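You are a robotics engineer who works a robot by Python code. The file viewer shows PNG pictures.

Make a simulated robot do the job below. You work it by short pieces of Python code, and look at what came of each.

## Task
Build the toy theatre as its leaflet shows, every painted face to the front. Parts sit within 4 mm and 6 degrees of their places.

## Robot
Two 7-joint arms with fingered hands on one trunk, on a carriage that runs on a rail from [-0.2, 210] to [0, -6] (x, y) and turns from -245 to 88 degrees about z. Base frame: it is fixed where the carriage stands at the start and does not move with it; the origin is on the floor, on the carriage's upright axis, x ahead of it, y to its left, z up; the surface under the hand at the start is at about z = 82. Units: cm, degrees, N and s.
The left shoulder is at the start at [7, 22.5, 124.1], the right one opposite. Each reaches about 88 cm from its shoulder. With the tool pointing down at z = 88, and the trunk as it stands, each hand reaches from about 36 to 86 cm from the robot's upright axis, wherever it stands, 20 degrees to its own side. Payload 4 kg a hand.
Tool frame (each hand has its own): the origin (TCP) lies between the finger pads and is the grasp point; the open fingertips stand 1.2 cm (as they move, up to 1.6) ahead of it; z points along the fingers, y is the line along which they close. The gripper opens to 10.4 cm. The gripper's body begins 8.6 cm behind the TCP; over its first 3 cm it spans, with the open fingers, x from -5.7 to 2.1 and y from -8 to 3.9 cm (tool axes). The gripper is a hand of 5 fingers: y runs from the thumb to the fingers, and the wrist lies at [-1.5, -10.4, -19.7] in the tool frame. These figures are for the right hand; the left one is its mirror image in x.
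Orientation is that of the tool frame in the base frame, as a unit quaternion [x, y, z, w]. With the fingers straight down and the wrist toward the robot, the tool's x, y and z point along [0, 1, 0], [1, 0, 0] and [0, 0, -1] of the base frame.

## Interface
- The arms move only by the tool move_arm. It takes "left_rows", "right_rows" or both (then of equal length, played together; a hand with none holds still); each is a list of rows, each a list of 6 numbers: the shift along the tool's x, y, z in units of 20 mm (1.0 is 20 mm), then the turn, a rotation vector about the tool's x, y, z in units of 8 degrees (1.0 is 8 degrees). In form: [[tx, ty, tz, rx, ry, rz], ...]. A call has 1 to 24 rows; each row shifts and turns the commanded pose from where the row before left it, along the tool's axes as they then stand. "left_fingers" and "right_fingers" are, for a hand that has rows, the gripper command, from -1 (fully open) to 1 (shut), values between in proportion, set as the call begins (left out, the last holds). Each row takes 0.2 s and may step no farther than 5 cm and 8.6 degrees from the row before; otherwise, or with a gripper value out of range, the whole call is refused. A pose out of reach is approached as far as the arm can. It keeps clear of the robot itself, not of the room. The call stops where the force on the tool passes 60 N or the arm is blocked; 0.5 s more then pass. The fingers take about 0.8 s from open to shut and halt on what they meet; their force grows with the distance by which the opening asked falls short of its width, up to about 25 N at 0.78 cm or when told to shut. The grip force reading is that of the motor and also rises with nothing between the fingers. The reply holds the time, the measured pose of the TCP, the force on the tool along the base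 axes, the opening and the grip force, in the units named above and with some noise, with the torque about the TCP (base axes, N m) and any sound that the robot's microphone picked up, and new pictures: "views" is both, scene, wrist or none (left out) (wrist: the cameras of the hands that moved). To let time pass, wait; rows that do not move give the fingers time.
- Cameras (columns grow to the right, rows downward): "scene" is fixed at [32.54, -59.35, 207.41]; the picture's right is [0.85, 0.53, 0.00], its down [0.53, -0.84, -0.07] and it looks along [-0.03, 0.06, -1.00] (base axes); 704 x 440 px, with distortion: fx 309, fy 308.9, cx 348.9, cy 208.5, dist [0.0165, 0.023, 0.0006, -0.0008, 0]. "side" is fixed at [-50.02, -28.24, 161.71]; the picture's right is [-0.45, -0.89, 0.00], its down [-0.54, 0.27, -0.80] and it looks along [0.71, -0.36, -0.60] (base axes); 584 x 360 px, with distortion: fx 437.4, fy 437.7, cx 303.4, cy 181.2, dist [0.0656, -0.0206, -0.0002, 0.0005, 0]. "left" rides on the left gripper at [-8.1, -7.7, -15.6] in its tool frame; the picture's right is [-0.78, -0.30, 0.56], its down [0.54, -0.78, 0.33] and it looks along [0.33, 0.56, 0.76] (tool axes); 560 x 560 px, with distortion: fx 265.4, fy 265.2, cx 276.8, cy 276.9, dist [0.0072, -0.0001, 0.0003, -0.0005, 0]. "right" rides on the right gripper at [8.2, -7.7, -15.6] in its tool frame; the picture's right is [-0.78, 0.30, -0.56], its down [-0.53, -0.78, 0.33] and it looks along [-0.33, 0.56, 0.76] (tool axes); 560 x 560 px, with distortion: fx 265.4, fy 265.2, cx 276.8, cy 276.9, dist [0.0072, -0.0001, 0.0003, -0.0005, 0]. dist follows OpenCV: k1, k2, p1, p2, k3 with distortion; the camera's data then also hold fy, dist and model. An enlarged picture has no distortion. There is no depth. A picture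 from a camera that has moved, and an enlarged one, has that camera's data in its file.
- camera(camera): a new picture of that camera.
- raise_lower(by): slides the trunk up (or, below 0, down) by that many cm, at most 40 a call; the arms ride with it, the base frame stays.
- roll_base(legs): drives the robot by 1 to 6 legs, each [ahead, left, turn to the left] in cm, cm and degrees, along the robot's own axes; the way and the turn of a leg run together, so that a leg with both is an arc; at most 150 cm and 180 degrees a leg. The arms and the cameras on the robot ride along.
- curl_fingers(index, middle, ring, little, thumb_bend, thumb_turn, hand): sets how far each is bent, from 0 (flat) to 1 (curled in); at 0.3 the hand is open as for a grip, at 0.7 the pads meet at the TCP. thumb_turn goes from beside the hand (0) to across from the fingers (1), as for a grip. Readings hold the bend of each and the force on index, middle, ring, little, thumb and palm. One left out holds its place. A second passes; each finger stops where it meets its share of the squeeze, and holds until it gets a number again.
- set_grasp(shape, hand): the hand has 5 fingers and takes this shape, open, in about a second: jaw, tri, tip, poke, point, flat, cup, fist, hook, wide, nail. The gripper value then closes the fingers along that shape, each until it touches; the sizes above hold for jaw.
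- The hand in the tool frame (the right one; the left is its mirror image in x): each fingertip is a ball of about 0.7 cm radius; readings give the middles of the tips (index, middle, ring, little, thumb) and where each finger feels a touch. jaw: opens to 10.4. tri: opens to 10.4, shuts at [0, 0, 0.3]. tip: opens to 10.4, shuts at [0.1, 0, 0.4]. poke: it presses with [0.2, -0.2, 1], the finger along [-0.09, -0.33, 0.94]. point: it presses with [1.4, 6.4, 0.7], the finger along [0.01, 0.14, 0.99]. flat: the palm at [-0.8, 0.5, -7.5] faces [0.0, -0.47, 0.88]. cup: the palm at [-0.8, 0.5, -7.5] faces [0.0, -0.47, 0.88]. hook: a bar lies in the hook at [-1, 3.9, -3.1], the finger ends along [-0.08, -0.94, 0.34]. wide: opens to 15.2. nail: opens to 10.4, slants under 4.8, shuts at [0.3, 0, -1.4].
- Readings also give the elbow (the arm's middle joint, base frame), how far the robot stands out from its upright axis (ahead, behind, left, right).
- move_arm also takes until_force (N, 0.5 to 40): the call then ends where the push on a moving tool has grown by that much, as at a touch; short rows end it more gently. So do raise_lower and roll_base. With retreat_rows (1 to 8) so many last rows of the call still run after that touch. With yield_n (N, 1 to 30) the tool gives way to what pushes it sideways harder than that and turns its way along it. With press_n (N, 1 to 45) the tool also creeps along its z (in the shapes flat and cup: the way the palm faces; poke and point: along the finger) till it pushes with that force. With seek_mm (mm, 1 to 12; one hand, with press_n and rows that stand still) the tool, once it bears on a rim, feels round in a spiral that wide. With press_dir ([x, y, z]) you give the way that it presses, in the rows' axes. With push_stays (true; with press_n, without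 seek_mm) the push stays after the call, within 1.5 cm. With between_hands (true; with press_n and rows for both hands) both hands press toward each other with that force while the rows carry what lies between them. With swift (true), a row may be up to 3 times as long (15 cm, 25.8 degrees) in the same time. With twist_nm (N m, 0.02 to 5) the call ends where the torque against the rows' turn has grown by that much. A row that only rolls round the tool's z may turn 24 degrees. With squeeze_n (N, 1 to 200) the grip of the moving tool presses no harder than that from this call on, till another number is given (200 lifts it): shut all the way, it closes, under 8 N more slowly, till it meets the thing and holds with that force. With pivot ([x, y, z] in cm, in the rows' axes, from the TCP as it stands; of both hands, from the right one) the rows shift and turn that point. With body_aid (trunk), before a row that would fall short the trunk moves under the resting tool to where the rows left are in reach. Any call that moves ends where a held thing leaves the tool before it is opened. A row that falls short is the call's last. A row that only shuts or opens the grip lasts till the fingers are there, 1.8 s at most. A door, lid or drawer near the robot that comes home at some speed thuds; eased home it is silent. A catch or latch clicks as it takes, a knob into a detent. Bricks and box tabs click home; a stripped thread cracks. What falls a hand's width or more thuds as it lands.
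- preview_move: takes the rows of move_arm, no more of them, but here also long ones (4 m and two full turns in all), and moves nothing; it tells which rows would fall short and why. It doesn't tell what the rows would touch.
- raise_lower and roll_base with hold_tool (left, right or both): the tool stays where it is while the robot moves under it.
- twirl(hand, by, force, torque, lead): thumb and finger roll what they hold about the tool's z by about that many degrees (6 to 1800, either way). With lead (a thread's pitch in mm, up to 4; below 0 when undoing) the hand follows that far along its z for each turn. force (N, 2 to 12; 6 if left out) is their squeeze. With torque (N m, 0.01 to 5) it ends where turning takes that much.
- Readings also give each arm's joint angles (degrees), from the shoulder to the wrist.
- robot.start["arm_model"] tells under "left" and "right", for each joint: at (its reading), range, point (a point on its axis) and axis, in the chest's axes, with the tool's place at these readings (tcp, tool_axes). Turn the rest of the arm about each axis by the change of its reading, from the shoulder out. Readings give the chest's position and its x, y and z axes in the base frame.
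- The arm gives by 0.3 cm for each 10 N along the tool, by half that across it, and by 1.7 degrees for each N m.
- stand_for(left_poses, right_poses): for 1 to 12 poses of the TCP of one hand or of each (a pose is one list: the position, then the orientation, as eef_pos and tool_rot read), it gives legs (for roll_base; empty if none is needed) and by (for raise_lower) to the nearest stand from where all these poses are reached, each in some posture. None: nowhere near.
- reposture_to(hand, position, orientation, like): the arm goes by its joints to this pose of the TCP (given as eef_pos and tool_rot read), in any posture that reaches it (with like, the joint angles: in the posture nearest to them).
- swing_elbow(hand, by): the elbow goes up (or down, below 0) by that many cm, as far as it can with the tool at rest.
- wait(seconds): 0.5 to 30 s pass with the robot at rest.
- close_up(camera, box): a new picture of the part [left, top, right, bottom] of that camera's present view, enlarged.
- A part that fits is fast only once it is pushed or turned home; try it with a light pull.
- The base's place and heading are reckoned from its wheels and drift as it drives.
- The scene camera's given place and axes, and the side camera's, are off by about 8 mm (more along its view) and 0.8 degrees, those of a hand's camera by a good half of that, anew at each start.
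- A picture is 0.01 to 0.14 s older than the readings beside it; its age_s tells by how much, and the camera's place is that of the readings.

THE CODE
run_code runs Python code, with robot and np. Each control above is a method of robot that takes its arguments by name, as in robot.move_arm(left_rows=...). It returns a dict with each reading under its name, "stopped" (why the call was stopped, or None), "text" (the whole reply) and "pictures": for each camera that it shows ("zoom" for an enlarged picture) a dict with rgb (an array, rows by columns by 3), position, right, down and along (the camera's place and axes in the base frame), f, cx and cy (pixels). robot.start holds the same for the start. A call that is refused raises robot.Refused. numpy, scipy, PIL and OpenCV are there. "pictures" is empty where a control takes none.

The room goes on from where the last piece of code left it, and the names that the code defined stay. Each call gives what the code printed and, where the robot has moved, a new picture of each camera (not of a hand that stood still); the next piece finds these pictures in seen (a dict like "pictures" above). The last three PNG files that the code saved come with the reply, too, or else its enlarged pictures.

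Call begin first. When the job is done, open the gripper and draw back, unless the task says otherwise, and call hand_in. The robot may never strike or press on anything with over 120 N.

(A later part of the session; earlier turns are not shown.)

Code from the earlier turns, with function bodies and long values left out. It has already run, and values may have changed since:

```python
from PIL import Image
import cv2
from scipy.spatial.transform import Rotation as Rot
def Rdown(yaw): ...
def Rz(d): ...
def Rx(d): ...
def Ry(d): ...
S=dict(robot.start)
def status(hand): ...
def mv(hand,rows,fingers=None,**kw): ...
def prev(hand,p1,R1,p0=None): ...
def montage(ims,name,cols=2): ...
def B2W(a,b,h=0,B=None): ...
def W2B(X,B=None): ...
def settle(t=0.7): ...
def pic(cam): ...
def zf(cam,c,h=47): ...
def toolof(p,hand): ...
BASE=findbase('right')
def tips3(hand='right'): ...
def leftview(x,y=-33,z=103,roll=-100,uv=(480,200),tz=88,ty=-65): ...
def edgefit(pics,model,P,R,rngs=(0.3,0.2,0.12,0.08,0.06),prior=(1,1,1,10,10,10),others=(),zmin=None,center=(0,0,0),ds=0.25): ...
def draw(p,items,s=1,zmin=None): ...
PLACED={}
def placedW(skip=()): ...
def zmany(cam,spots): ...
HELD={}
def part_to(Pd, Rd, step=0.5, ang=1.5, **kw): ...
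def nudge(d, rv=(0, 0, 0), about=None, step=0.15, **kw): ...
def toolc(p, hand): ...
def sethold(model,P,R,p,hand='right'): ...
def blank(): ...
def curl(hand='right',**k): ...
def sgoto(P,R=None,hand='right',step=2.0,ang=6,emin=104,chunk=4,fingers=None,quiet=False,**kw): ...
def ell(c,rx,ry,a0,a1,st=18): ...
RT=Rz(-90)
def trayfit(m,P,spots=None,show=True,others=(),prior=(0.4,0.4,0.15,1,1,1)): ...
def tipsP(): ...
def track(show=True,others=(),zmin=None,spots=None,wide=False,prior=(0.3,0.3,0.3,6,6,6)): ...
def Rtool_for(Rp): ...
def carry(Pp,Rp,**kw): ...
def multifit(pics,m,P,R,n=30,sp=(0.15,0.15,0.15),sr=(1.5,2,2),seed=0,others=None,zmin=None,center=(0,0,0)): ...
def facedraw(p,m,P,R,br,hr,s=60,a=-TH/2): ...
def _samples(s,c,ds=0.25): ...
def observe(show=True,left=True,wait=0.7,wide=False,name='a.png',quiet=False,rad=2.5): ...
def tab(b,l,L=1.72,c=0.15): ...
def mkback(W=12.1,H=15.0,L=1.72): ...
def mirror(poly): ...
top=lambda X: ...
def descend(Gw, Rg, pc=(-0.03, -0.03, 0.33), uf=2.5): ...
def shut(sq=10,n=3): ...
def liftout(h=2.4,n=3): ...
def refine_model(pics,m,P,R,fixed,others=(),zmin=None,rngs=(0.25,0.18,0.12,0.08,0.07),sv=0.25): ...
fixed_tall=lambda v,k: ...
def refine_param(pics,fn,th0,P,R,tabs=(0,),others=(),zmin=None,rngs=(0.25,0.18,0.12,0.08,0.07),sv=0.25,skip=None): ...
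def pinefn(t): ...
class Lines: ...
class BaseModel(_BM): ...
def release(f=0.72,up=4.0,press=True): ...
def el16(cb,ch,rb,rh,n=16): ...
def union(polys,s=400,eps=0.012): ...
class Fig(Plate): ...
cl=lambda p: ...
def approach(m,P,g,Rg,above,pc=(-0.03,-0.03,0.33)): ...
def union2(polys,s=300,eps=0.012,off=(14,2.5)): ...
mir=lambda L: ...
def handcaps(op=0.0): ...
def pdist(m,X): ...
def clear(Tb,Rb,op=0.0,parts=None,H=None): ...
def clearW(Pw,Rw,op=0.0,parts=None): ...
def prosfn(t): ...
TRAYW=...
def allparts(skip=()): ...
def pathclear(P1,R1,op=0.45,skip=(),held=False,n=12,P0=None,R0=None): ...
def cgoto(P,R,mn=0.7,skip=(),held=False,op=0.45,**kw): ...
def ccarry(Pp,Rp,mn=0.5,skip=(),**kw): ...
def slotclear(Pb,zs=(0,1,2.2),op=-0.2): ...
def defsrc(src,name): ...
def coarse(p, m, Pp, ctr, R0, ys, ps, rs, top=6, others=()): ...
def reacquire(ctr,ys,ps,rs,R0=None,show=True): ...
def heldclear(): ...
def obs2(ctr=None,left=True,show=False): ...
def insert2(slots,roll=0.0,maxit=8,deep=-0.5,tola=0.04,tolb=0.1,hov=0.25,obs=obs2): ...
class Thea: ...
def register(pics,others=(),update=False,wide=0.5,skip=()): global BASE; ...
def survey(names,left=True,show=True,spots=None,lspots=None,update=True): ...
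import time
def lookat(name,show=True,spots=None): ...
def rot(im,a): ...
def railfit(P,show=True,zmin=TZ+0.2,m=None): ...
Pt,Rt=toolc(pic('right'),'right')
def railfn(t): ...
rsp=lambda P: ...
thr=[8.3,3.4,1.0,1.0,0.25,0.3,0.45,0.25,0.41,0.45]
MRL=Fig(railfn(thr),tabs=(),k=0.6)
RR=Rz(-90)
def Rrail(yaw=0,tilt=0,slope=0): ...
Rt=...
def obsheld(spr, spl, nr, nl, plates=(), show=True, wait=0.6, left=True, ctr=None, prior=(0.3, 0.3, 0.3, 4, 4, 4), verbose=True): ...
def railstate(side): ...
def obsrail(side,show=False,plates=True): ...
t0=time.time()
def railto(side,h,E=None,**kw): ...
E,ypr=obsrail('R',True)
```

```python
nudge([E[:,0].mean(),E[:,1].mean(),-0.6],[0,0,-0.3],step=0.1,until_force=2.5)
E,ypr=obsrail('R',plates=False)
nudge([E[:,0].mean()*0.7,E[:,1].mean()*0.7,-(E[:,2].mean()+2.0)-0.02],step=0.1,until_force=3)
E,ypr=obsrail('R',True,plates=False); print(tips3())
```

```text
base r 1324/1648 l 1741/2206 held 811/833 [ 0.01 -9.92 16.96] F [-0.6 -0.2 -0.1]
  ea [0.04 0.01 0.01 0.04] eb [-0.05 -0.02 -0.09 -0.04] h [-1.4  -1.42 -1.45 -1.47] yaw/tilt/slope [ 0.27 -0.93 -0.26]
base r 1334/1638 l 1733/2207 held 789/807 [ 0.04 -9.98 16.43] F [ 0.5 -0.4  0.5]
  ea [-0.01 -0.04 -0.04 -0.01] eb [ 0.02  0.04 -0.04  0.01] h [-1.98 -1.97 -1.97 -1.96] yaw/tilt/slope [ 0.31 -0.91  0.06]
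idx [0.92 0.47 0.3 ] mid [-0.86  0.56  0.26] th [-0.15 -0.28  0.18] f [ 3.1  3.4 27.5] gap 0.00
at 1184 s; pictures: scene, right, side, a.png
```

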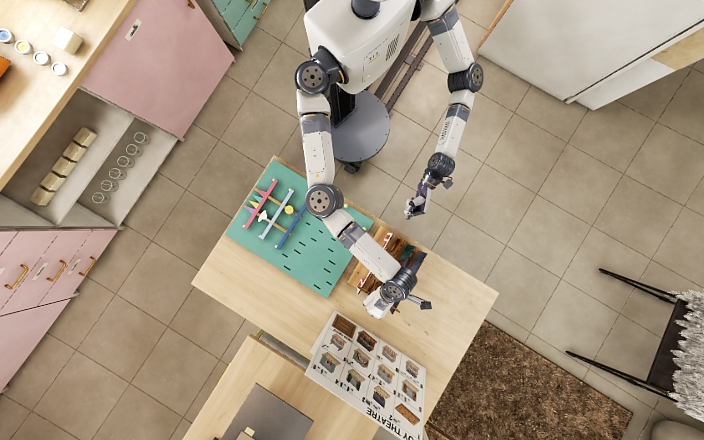

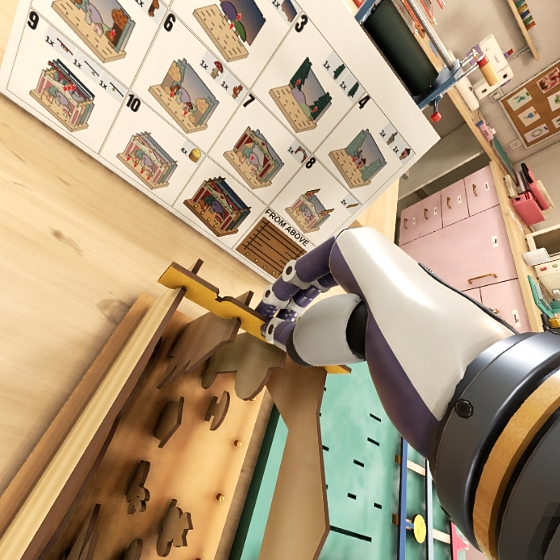

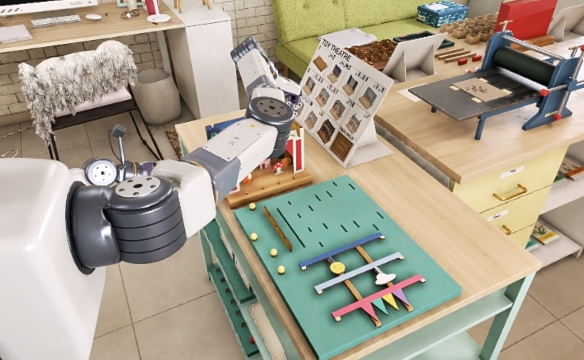

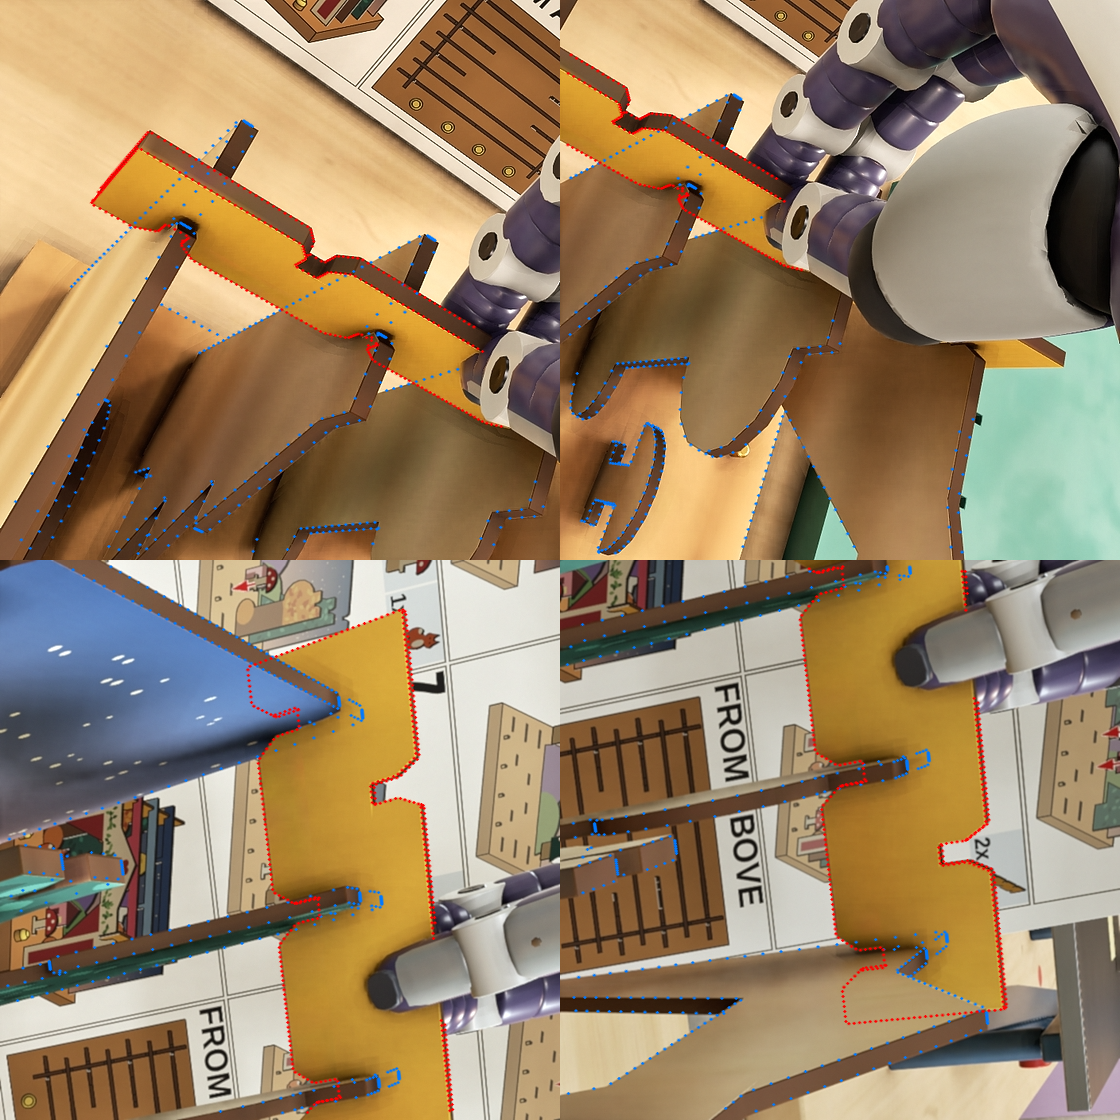

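```python
mv('right',[[0]*6]*3,squeeze_n=4,fingers=1.0); settle(0.8); print(tips3(),status('right'))
mv('right',[[0]*6]*4,fingers=0.9); settle(0.8); print(tips3(),status('right'))
mv('right',[[0]*6]*4,fingers=0.76); settle(0.8); print(tips3(),status('right'))
E,ypr=obsrail('R',True,plates=False); print(BASE)
```

```text
idx [0.86 0.59 0.48] mid [-0.76  0.59  0.34] th [-0.15 -0.27  0.21] f [ 0.8  1.6 25.7] gap 0.00 right p=[ 53.02 -75.18 100.44] F=[-0.3  0.   0.3] M=[ 0.02 -0.02  0.02] gap=0.00 ff=4.0 q=[ 82.  40. -70.  46.  40. -89.  76.]
idx [0.84 1.05 0.33] mid [-0.79  0.81  0.36] th [ 0.02 -1.23  0.26] f [0.1 0.  0.1] gap 0.62 right p=[ 53.18 -75.18 100.44] F=[-0.4  0.  -0.6] M=[0.03 0.02 0.02] gap=0.62 ff=0.0 q=[ 82.  40. -70.  46.  40. -89.  76.]
idx [0.87 1.27 0.42] mid [-0.82  1.26  0.4 ] th [ 0.02 -1.37  0.33] f [0.1 0.1 0.1] gap 1.14 right p=[ 53.18 -75.18 100.46] F=[-0.5  0.1  0.8] M=[0.02 0.01 0.  ] gap=1.14 ff=0.0 q=[ 82.  40. -70.  46.  40. -89.  76.]
base r 1216/1623 l 1607/2210 held 822/849 [  0.02 -10.03  16.42] F [ 0.5 -0.4 -0.8]
  ea [ 0.01 -0.02 -0.02  0.01] eb [-0.03  0.   -0.07 -0.01] h [-1.98 -1.98 -1.97 -1.97] yaw/tilt/slope [0.2  0.51 0.04]
[ 52.78 -64.99  84.42   1.17]
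at 1192 s; pictures: scene, right, side, a.png
```

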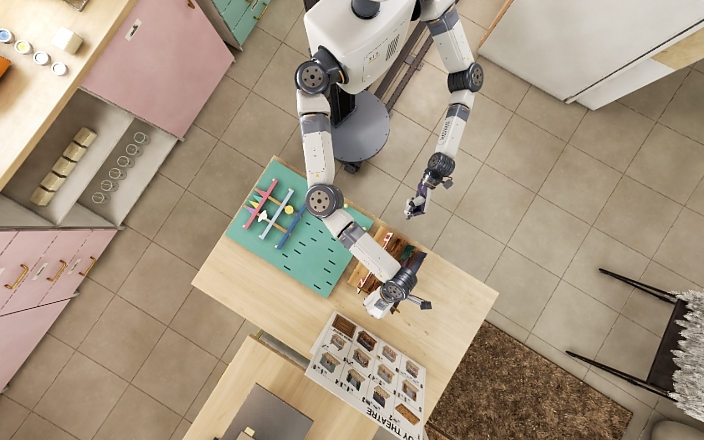

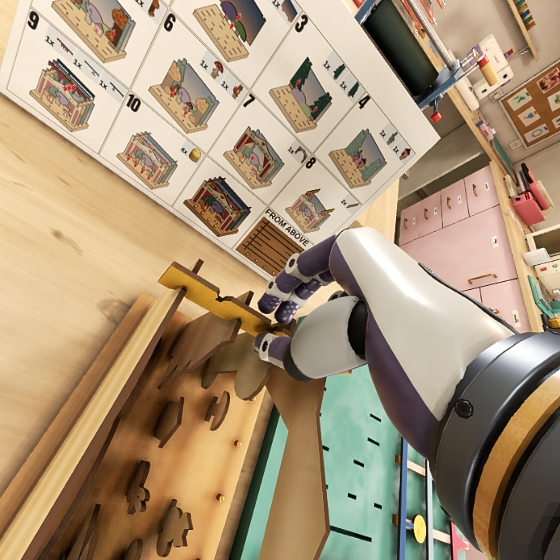

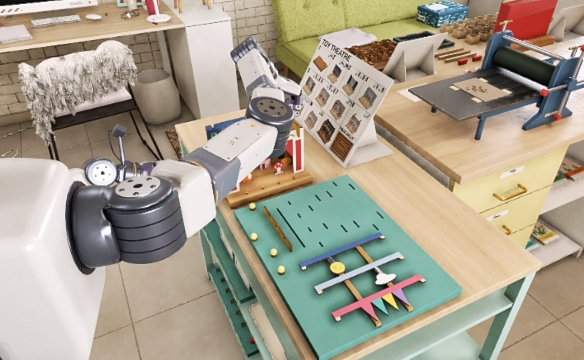

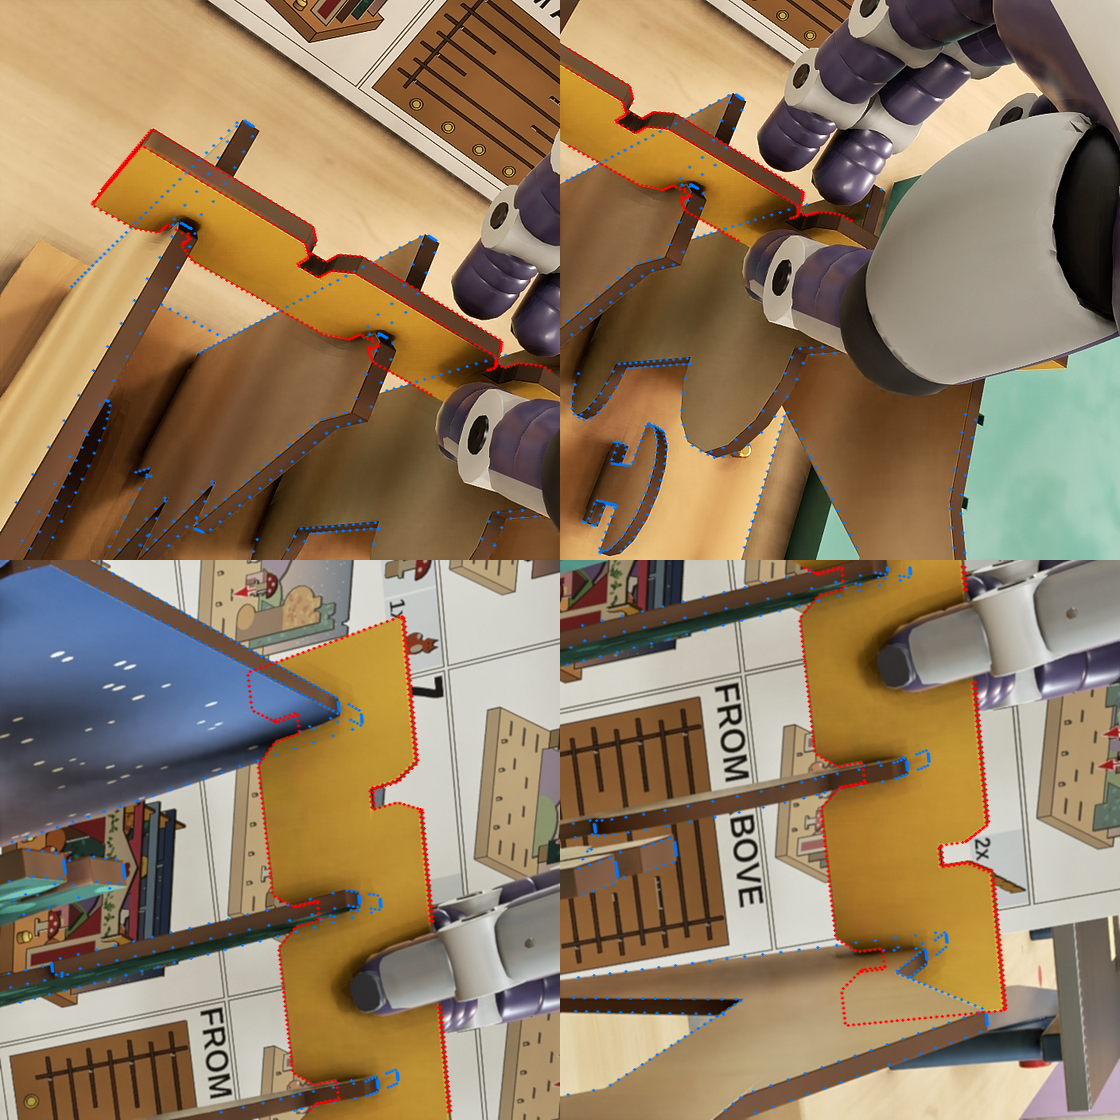

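```python
PLACED['railR']=(MRL,W2B(HELD['P']),Rz(-BASE[3])@HELD['Rw'])
nudge([0,0,4.0],step=0.4,until_force=2.5)
Rg=Rdown(-90)@Rx(-2)
cgoto([34,-75,104.5],Rg,squeeze_n=10)
cgoto([27,-62,97],Rg)
cgoto([25.95,-59.0,90.5],Rg,fingers=0.78); settle(0.7)
P,R=railfit([25.95,-59.0,86.55],show=False)
descend(P+R@[0,0.1,1.0],Rg); P,R=railfit(P,show=False); print(np.round(tipsP()[[0,1,4]],2).tolist())
descend(P+R@[0,0.1,-1.27],Rg,uf=2); P,R=railfit(P); print(np.round(tipsP()[[0,1,4]],2).tolist(),status('right'))
```

```text
clear ((2.7, 'railR', 3), np.float64(0.36))
right p=[ 33.88 -74.89 104.36] F=[ 0.2  0.2 -0.4] M=[-0.04  0.01 -0.01] gap=1.14 ff=0.1 q=[ 73.  78. -65.  97.  48. -99.  87.] elbow [0.62, -63.38, 118.6] err 0.21 0.2
clear ((9.36, 't_rail1', 12), np.float64(1.0))
right p=[ 26.99 -61.96  97.12] F=[0.2 0.5 0.9] M=[-0.01 -0.05  0.02] gap=1.14 ff=0.1 q=[  62.   86.  -69.  127.   49. -102.  114.] elbow [-4.19, -63.1, 119.19] err 0.13 0.1
clear ((2.94, 't_rail1', 3), np.float64(1.0))
right p=[ 25.95 -59.04  90.51] F=[ 1.2  0.3 -0.1] M=[ 0.02 -0.04  0.05] gap=1.14 ff=0.1 q=[ 54.  82. -76. 129.  40. -99. 124.] elbow [-2.19, -63.04, 117.64] err 0.04 0.3
rail [ 25.86 -59.05  86.62] [ 0.11 -0.04 -0.15] inl 257/258
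rail [ 25.92 -59.02  86.47] [ 0.09 -0.52 -0.12] inl 200/200
[[1.32, 1.02, 0.87], [1.31, -0.67, 0.89], [-1.32, 0.17, 0.9]]
rail [ 25.9  -59.05  86.53] [ 0.22 -0.31 -0.09] inl 265/270
[[1.25, 0.97, -1.41], [1.23, -0.72, -1.39], [-1.39, 0.13, -1.4]] right p=[ 25.95 -59.18  85.66] F=[ 0.1  1.1 -0.4] M=[-0.04  0.05  0.  ] gap=1.14 ff=0.1 q=[ 49.  79. -79. 125.  35. -94. 128.]
at 1207 s; pictures: scene, right, side, a.png
```

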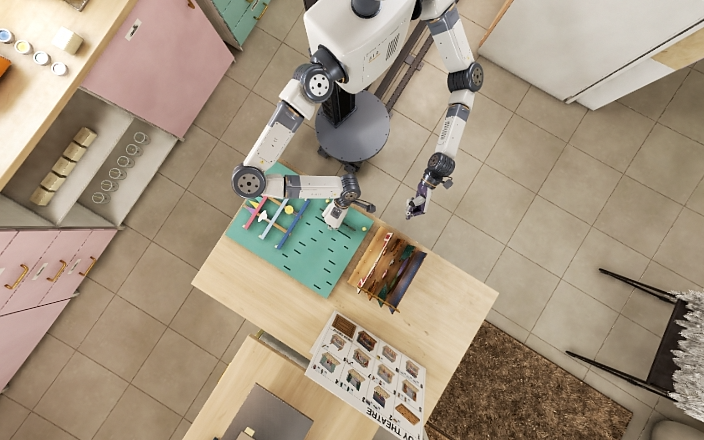

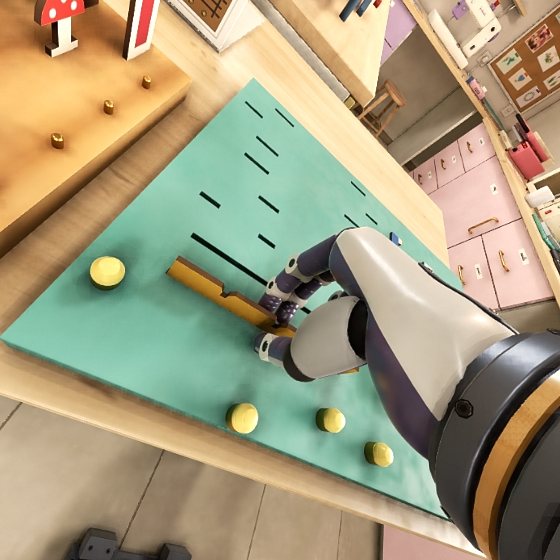

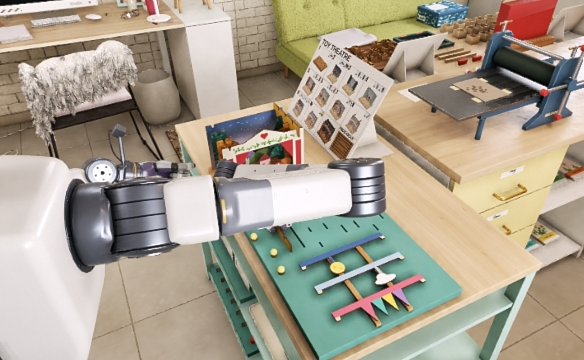

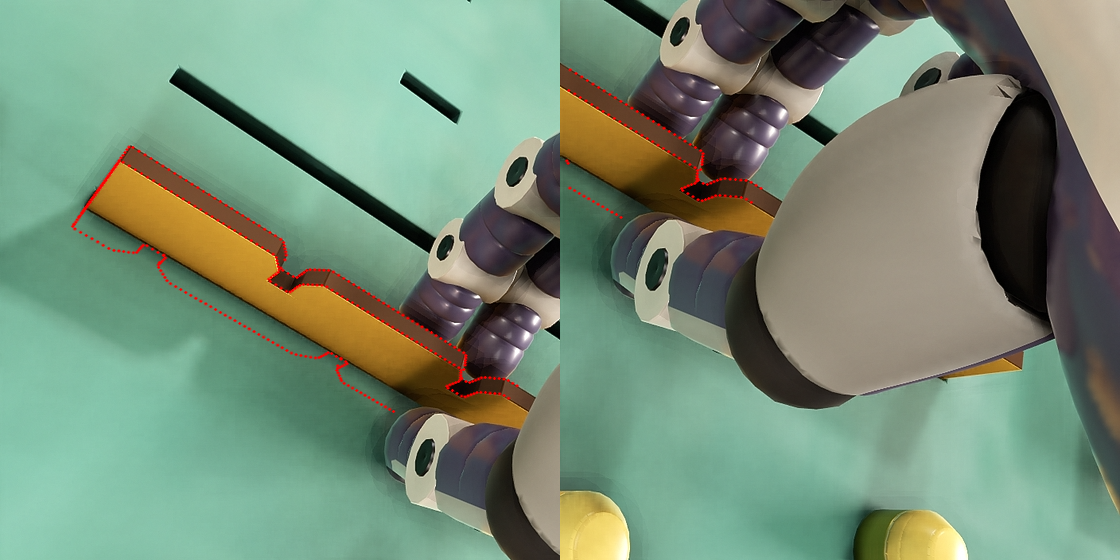

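```python
shut(10)
liftout(3.0,4); TRAYW.pop('rail1',None)
settle(0.4); Pt,Rt=toolc(pic('right'),'right'); P=Pt+Rt@HELD['t']
P,R=track(spots=rsp(P),wide=True,show=False); print(np.round(tipsP()[[0,1,4]],2).tolist())
assert HELD['info']['inl']>0.7*HELD['info']['ntot']
for h in (20.2,16.4):
    Rt=Rrail()@HELD['R'].T; print(prev('right',B2W(0,10,h)-Rt@HELD['t'],Rt).split('\n')[0])
print(leftview(51,-27,103,uv=(420,200),tz=96,ty=-55))
ccarry([29,-59,97],RT,mn=0.3)
ccarry([33,-57,104.6],RT)
ccarry(B2W(0,10,20.0),Rrail())
E,ypr=obsrail('L',True)
```

```text
idx [0.78 0.82 0.4 ] mid [-0.88  0.68  0.36] th [-0.09 -0.64  0.34] f [ 4.   6.1 10.1] gap 0.00 right p=[ 25.96 -59.19  85.66] F=[-0.6 -0.5  0.2] M=[-0.02  0.01  0.01] gap=0.00 ff=9.2 q=[ 49.  79. -79. 125.  35. -94. 128.]
idx [0.78 0.82 0.4 ] mid [-0.88  0.68  0.36] th [-0.09 -0.64  0.34] f [ 4.4  5.6 10.1] gap 0.00 right p=[ 25.98 -59.17  88.76] F=[0.  0.1 0.5] M=[0. 0. 0.] gap=0.00 ff=9.9 q=[ 52.  81. -76. 127.  38. -97. 125.]
Traceback (most recent call last):
  File "code174", line 3, in <module>
    settle(0.4); Pt,Rt=toolc(pic('right'),'right'); P=Pt+Rt@HELD['t']
    ~~~~~~^^^^^
  File "code17", line 17, in settle
    def settle(t=0.7): return upd(robot.wait(seconds=t))
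                                  ~~~~~~~~~~^^^^^^^^^^^
Refused: 0.4 is not a number from 0.5 to 30
at 1216 s; pictures: scene, right, side
```

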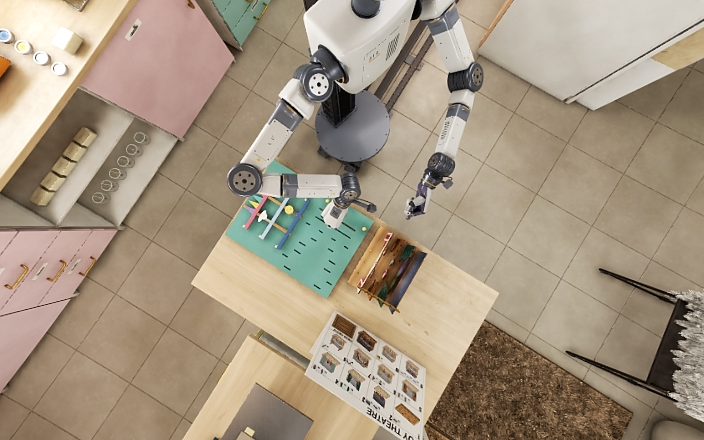

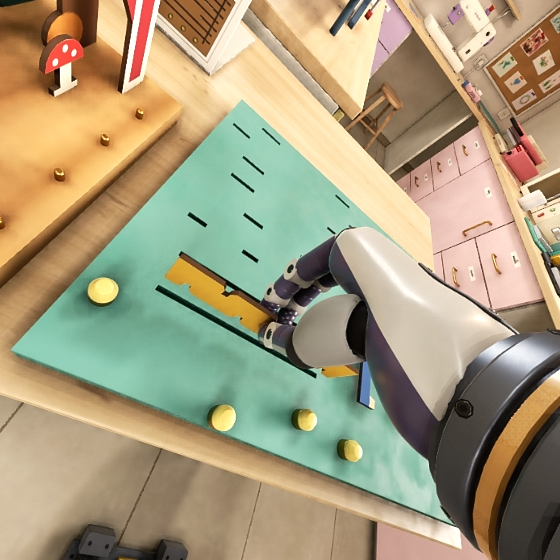

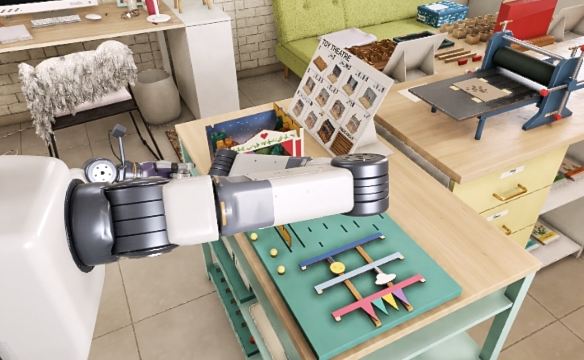

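```python
settle(0.5); Pt,Rt=toolc(pic('right'),'right'); P=Pt+Rt@HELD['t']
P,R=track(spots=rsp(P),wide=True,show=False); print(np.round(tipsP()[[0,1,4]],2).tolist())
assert HELD['info']['inl']>0.7*HELD['info']['ntot']
for h in (20.2,16.4):
    Rt=Rrail()@HELD['R'].T; print(prev('right',B2W(0,10,h)-Rt@HELD['t'],Rt).split('\n')[0])
print(leftview(51,-27,103,uv=(420,200),tz=96,ty=-55))
ccarry([29,-59,97],RT,mn=0.3)
ccarry([33,-57,104.6],RT)
ccarry(B2W(0,10,20.0),Rrail())
E,ypr=obsrail('L',True)
```

```text
part [ 25.96 -59.23  89.64] ypr(tray) [-1.07  0.98  0.82] inl 362/363
[[0.77, 0.95, -1.36], [0.66, -0.71, -1.31], [-0.67, 0.05, -1.37]]
every row is in reach
every row is in reach
left p=[ 44.17 -39.55  90.48] F=[-0.2 -0.2 -0.6] M=[-0.02  0.02 -0.01] gap=9.61 ff=0.1 q=[ 46.  12. -70.  81.  72. -30.  90.] err 0.29 cm 0.7 deg
True
clear ((1.44, 'floor', 0), np.float64(0.0))
right p=[ 29.37 -58.96  96.15] F=[ 0.2  0.3 -0.3] M=[-0.01 -0.03  0.  ] gap=0.00 ff=9.9 q=[  60.   77.  -68.  127.   45. -109.  117.] elbow [0.39, -63.16, 117.05] err 0.26 0.3
clear ((4.53, 'pros', 99), np.float64(1.0))
right p=[ 33.14 -56.93 103.42] F=[-0.2  0.  -0.4] M=[ 0.    0.01 -0.01] gap=0.00 ff=10.1 q=[  87.   71.  -84.  124.   56. -116.  117.] elbow [4.91, -63.35, 120.5] err 0.19 0.2
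clear ((1.37, 'pros', 99), np.float64(0.27))
right p=[ 52.69 -54.84 103.4 ] F=[-0.2  0.1 -0.2] M=[ 0.   -0.01  0.  ] gap=0.00 ff=10.3 q=[  94.   40.  -93.   83.   56. -106.  109.] elbow [21.49, -56.41, 122.33] err 0.11 0.5
base r 2000/2889 l 2461/3365 held 900/916 [-0.21 10.08 19.88] F [-0.8  0.3  0.5]
  ea [0.14 0.12 0.15 0.14] eb [ 0.25  0.   -0.13 -0.3 ] h [1.38 1.45 1.52 1.59] yaw/tilt/slope [ 2.34 -0.85  0.93]
at 1226 s; pictures: scene, right, left, side, a.png
```

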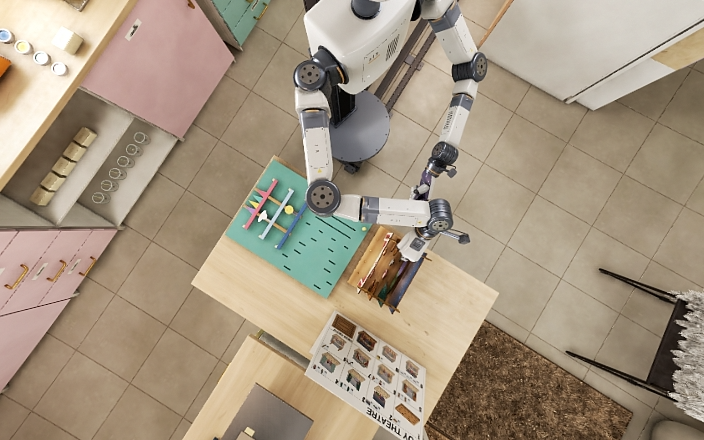

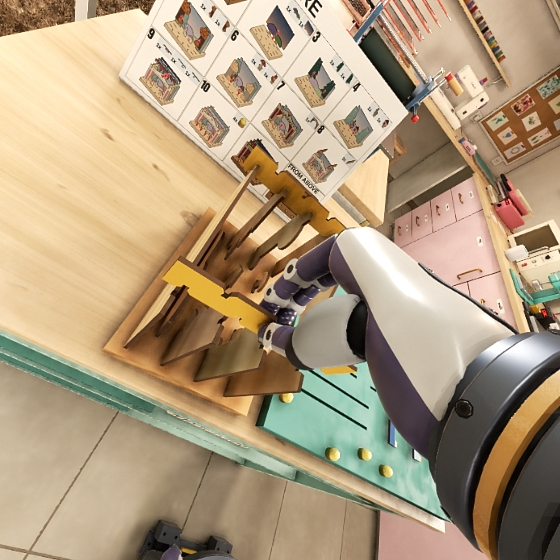

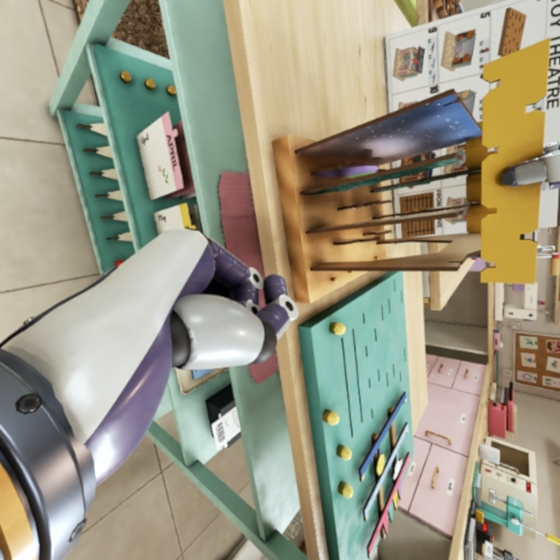

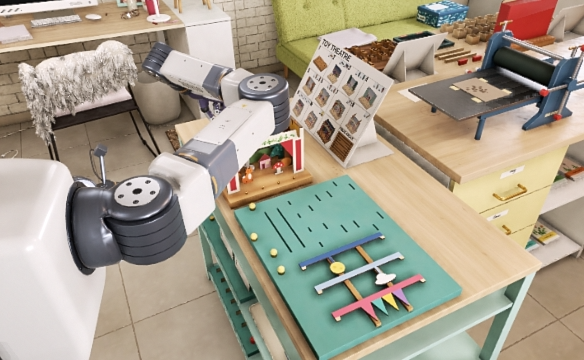

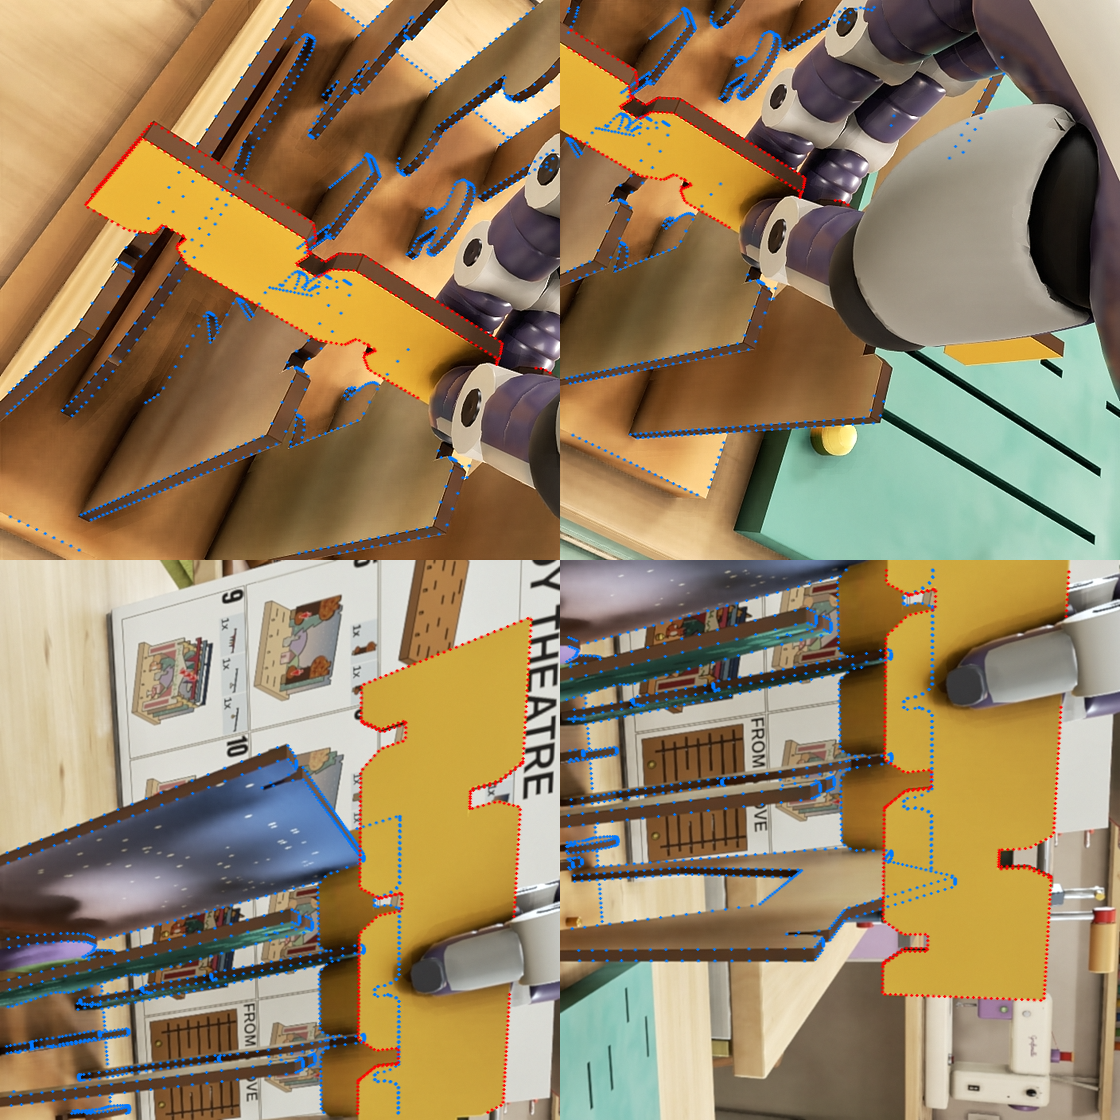

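```python
railto('L',18.9,until_force=2.0)
E,ypr=obsrail('L',plates=False)
def railstep(side,dz):
    global E,ypr
    yaw=np.degrees(np.polyfit([-6.75,-2.25,2.25,6.75],E[:,1],1)[0])
    nudge([E[:,0].mean(),E[:,1].mean(),dz],[0,0.8*ypr[2] if abs(ypr[2])>0.3 else 0,yaw if abs(yaw)>0.25 else 0],HELD['P']-[0,0,3],step=0.12,until_force=2.5)
    E,ypr=obsrail(side,plates=False)
railstep('L',-(E[:,2].mean()+0.7))
blank()
```

```text
base r 2048/2636 l 2184/2812 held 901/925 [-0.01 10.01 18.95] F [ 0.2  0.1 -0.3]
  ea [-0.   -0.03  0.   -0.01] eb [-0.01 -0.07 -0.    0.01] h [0.55 0.55 0.54 0.54] yaw/tilt/slope [-0.05 -0.09 -0.03]
base r 2032/2574 l 1847/2550 held 948/965 [-0.01  9.93 17.75] F [-0.1  0.1  0.4]
  ea [0.07 0.04 0.07 0.06] eb [-0.12 -0.05  0.13  0.27] h [-0.52 -0.61 -0.7  -0.79] yaw/tilt/slope [-1.64 -0.03 -1.16]
at 1231 s; pictures: scene, right, side, a.png
```

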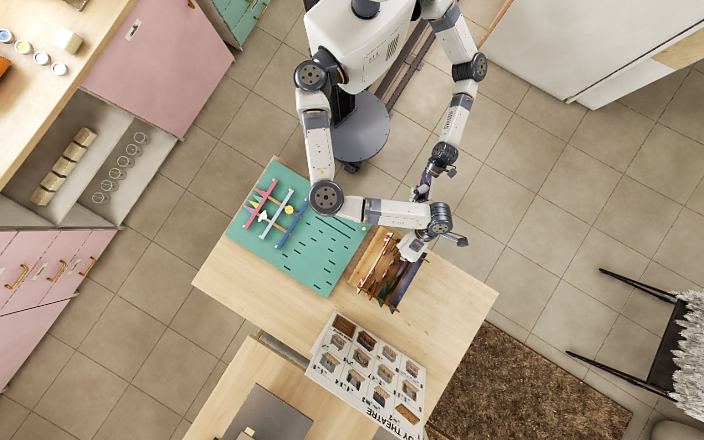

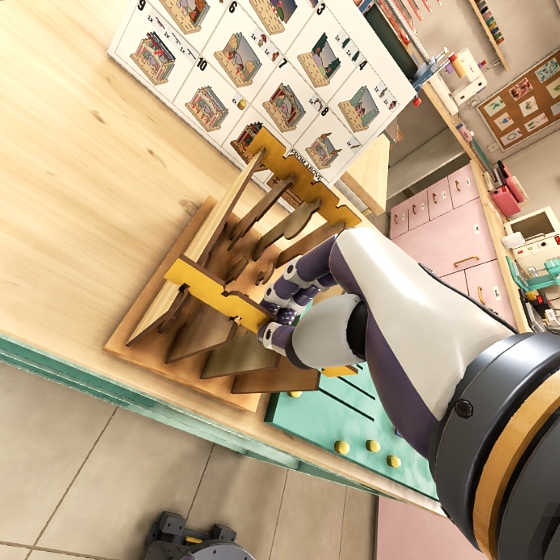

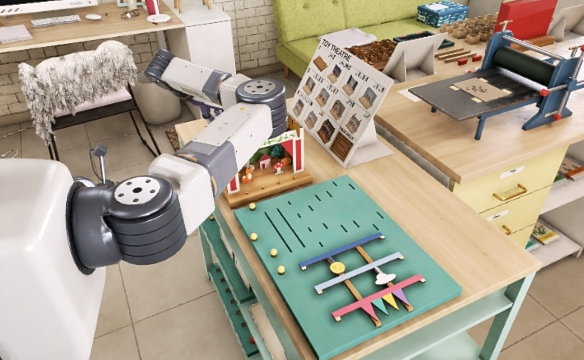

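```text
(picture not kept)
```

```python
railstep('L',-0.1)
if np.abs(E[:,1]).max()>0.15: railstep('L',0)
railstep('L',-(E[:,2].mean()+1.4))
railstep('L',-(E[:,2].mean()+2.0))
print(tips3()); blank()
```

```text
base r 1978/2557 l 1989/2592 held 902/925 [ 0.01 10.01 17.62] F [-0.5 -0.9  0.8]
  ea [-0.04 -0.06 -0.03 -0.05] eb [ 0.08 -0.03 -0.02 -0.05] h [-0.8  -0.79 -0.77 -0.76] yaw/tilt/slope [ 0.54 -0.32  0.18]
base r 1802/2473 l 2050/2844 held 864/869 [-0.09 10.09 17.04] F [ 0.1  0.4 -0.2]
  ea [ 0.01 -0.01  0.02  0.01] eb [-0.02 -0.12 -0.1  -0.12] h [-1.48 -1.4  -1.32 -1.24] yaw/tilt/slope [ 0.47 -0.17  1.01]
base r 1929/2516 l 2263/3028 held 833/848 [-0.03  9.99 16.44] F [-0.3 -0.1  0.9]
  ea [ 0.01 -0.01  0.01  0.  ] eb [ 0.05 -0.03  0.01 -0.  ] h [-1.98 -1.97 -1.96 -1.95] yaw/tilt/slope [ 0.26 -0.05  0.11]
idx [0.78 0.59 0.32] mid [-0.88  0.68  0.36] th [-0.09 -0.64  0.34] f [ 4.8  5.5 10.5] gap 0.00
at 1237 s; pictures: scene, right, side, a.png
```

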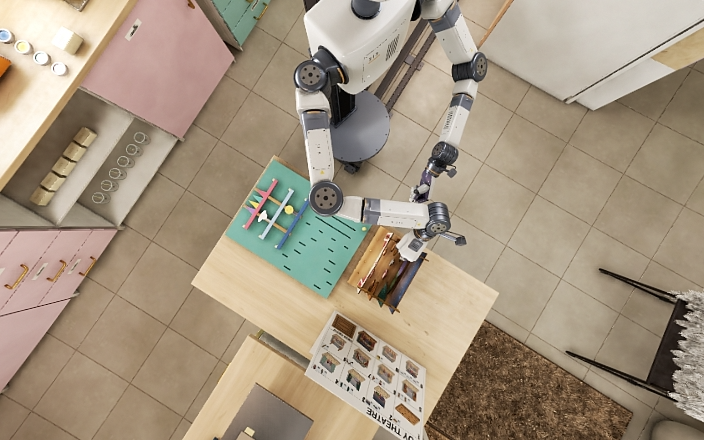

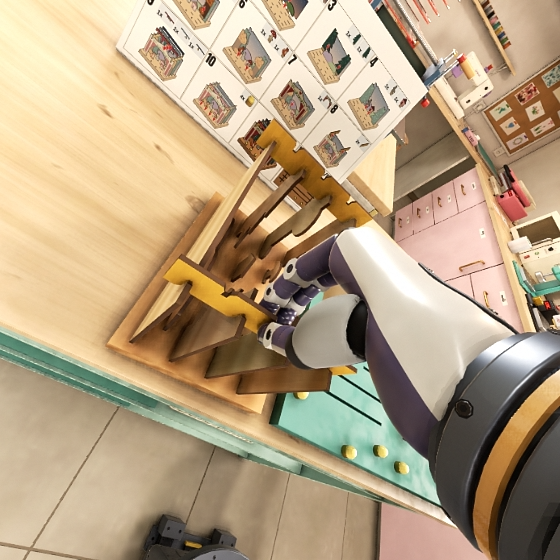

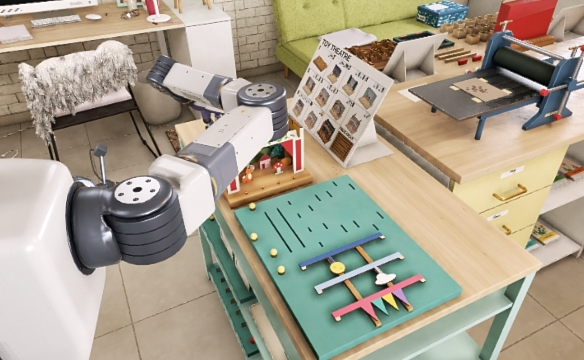

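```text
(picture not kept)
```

```python
mv('right',[[0]*6]*4,fingers=0.9); settle(0.6); mv('right',[[0]*6]*4,fingers=0.76); settle(0.6); print(tips3(),status('right'))
E,ypr=obsrail('L',plates=False)
PLACED['railL']=(MRL,W2B(HELD['P']),Rz(-BASE[3])@HELD['Rw'])
nudge([0,0,4.0],step=0.4,until_force=2.5)
cgoto([53,-70,105],Rdown(-90)@Rx(-2)); settle(0.6)
p=pic('right'); Image.fromarray(np.asarray(p['rgb']).astype(np.uint8)).save('a.png')
```

```text
idx [0.84 1.32 0.45] mid [-0.75  1.37  0.45] th [-0.03 -1.45  0.39] f [0. 0. 0.] gap 1.01 right p=[ 52.84 -54.9   99.97] F=[ 0.8  0.5 -0.1] M=[-0.02 -0.02  0.  ] gap=1.01 ff=0.0 q=[  90.   40.  -93.   81.   55. -104.  110.]
base r 1890/2475 l 2270/3064 held 890/903 [-0.03  9.96 16.43] F [0.4 0.6 0.3]
  ea [ 0.02 -0.01  0.02  0.  ] eb [ 0.06 -0.03  0.   -0.01] h [-1.98 -1.97 -1.96 -1.95] yaw/tilt/slope [0.32 0.36 0.11]
clear ((2.11, 'railL', 12), np.float64(0.09))
right p=[ 52.97 -70.23 104.84] F=[0.4 0.  0.7] M=[-0.03  0.    0.  ] gap=1.01 ff=0.0 q=[ 95.  44. -93.  61.  54. -93.  90.] elbow [19.68, -58.13, 122.96] err 0.28 0.3
at 1247 s; pictures: scene, right, side, a.png
```

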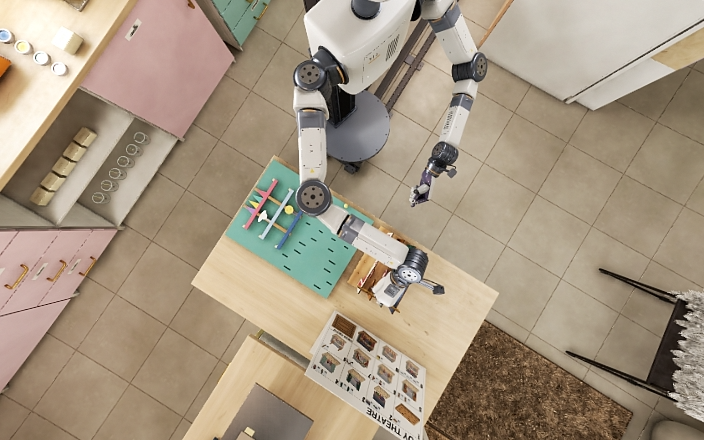

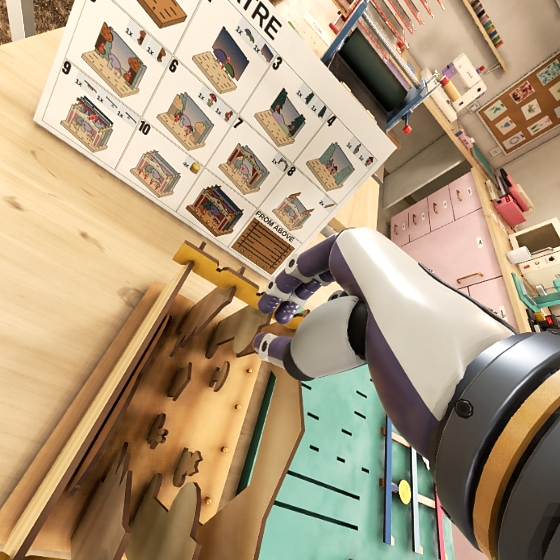

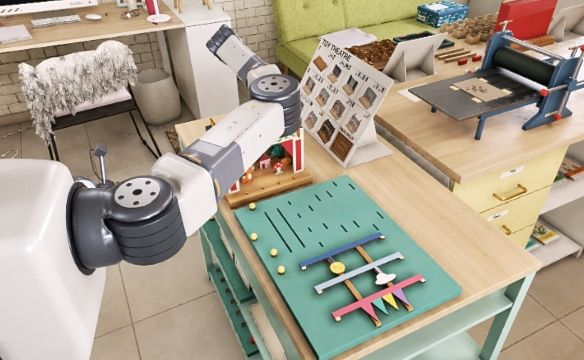

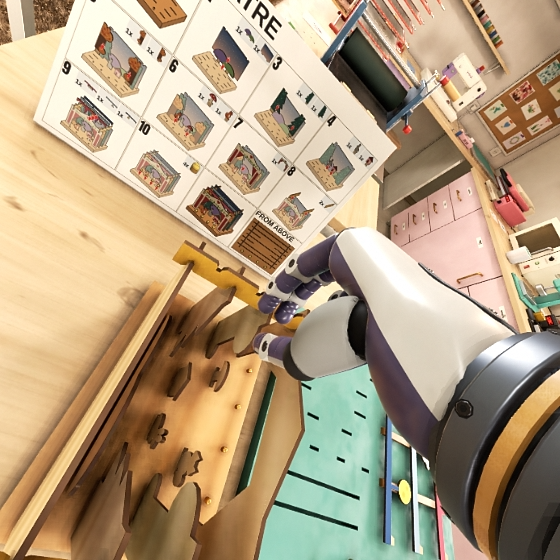

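```python
zs=[zf('right',c,47) for c in ((92,112),(162,165),(215,210),(265,240))]
montage([cv2.resize(rot(z['rgb'],33),None,fx=1.4,fy=1.4,interpolation=cv2.INTER_CUBIC) for z in zs],'a.png')
```

```text
at 1247 s; pictures: a.png
```

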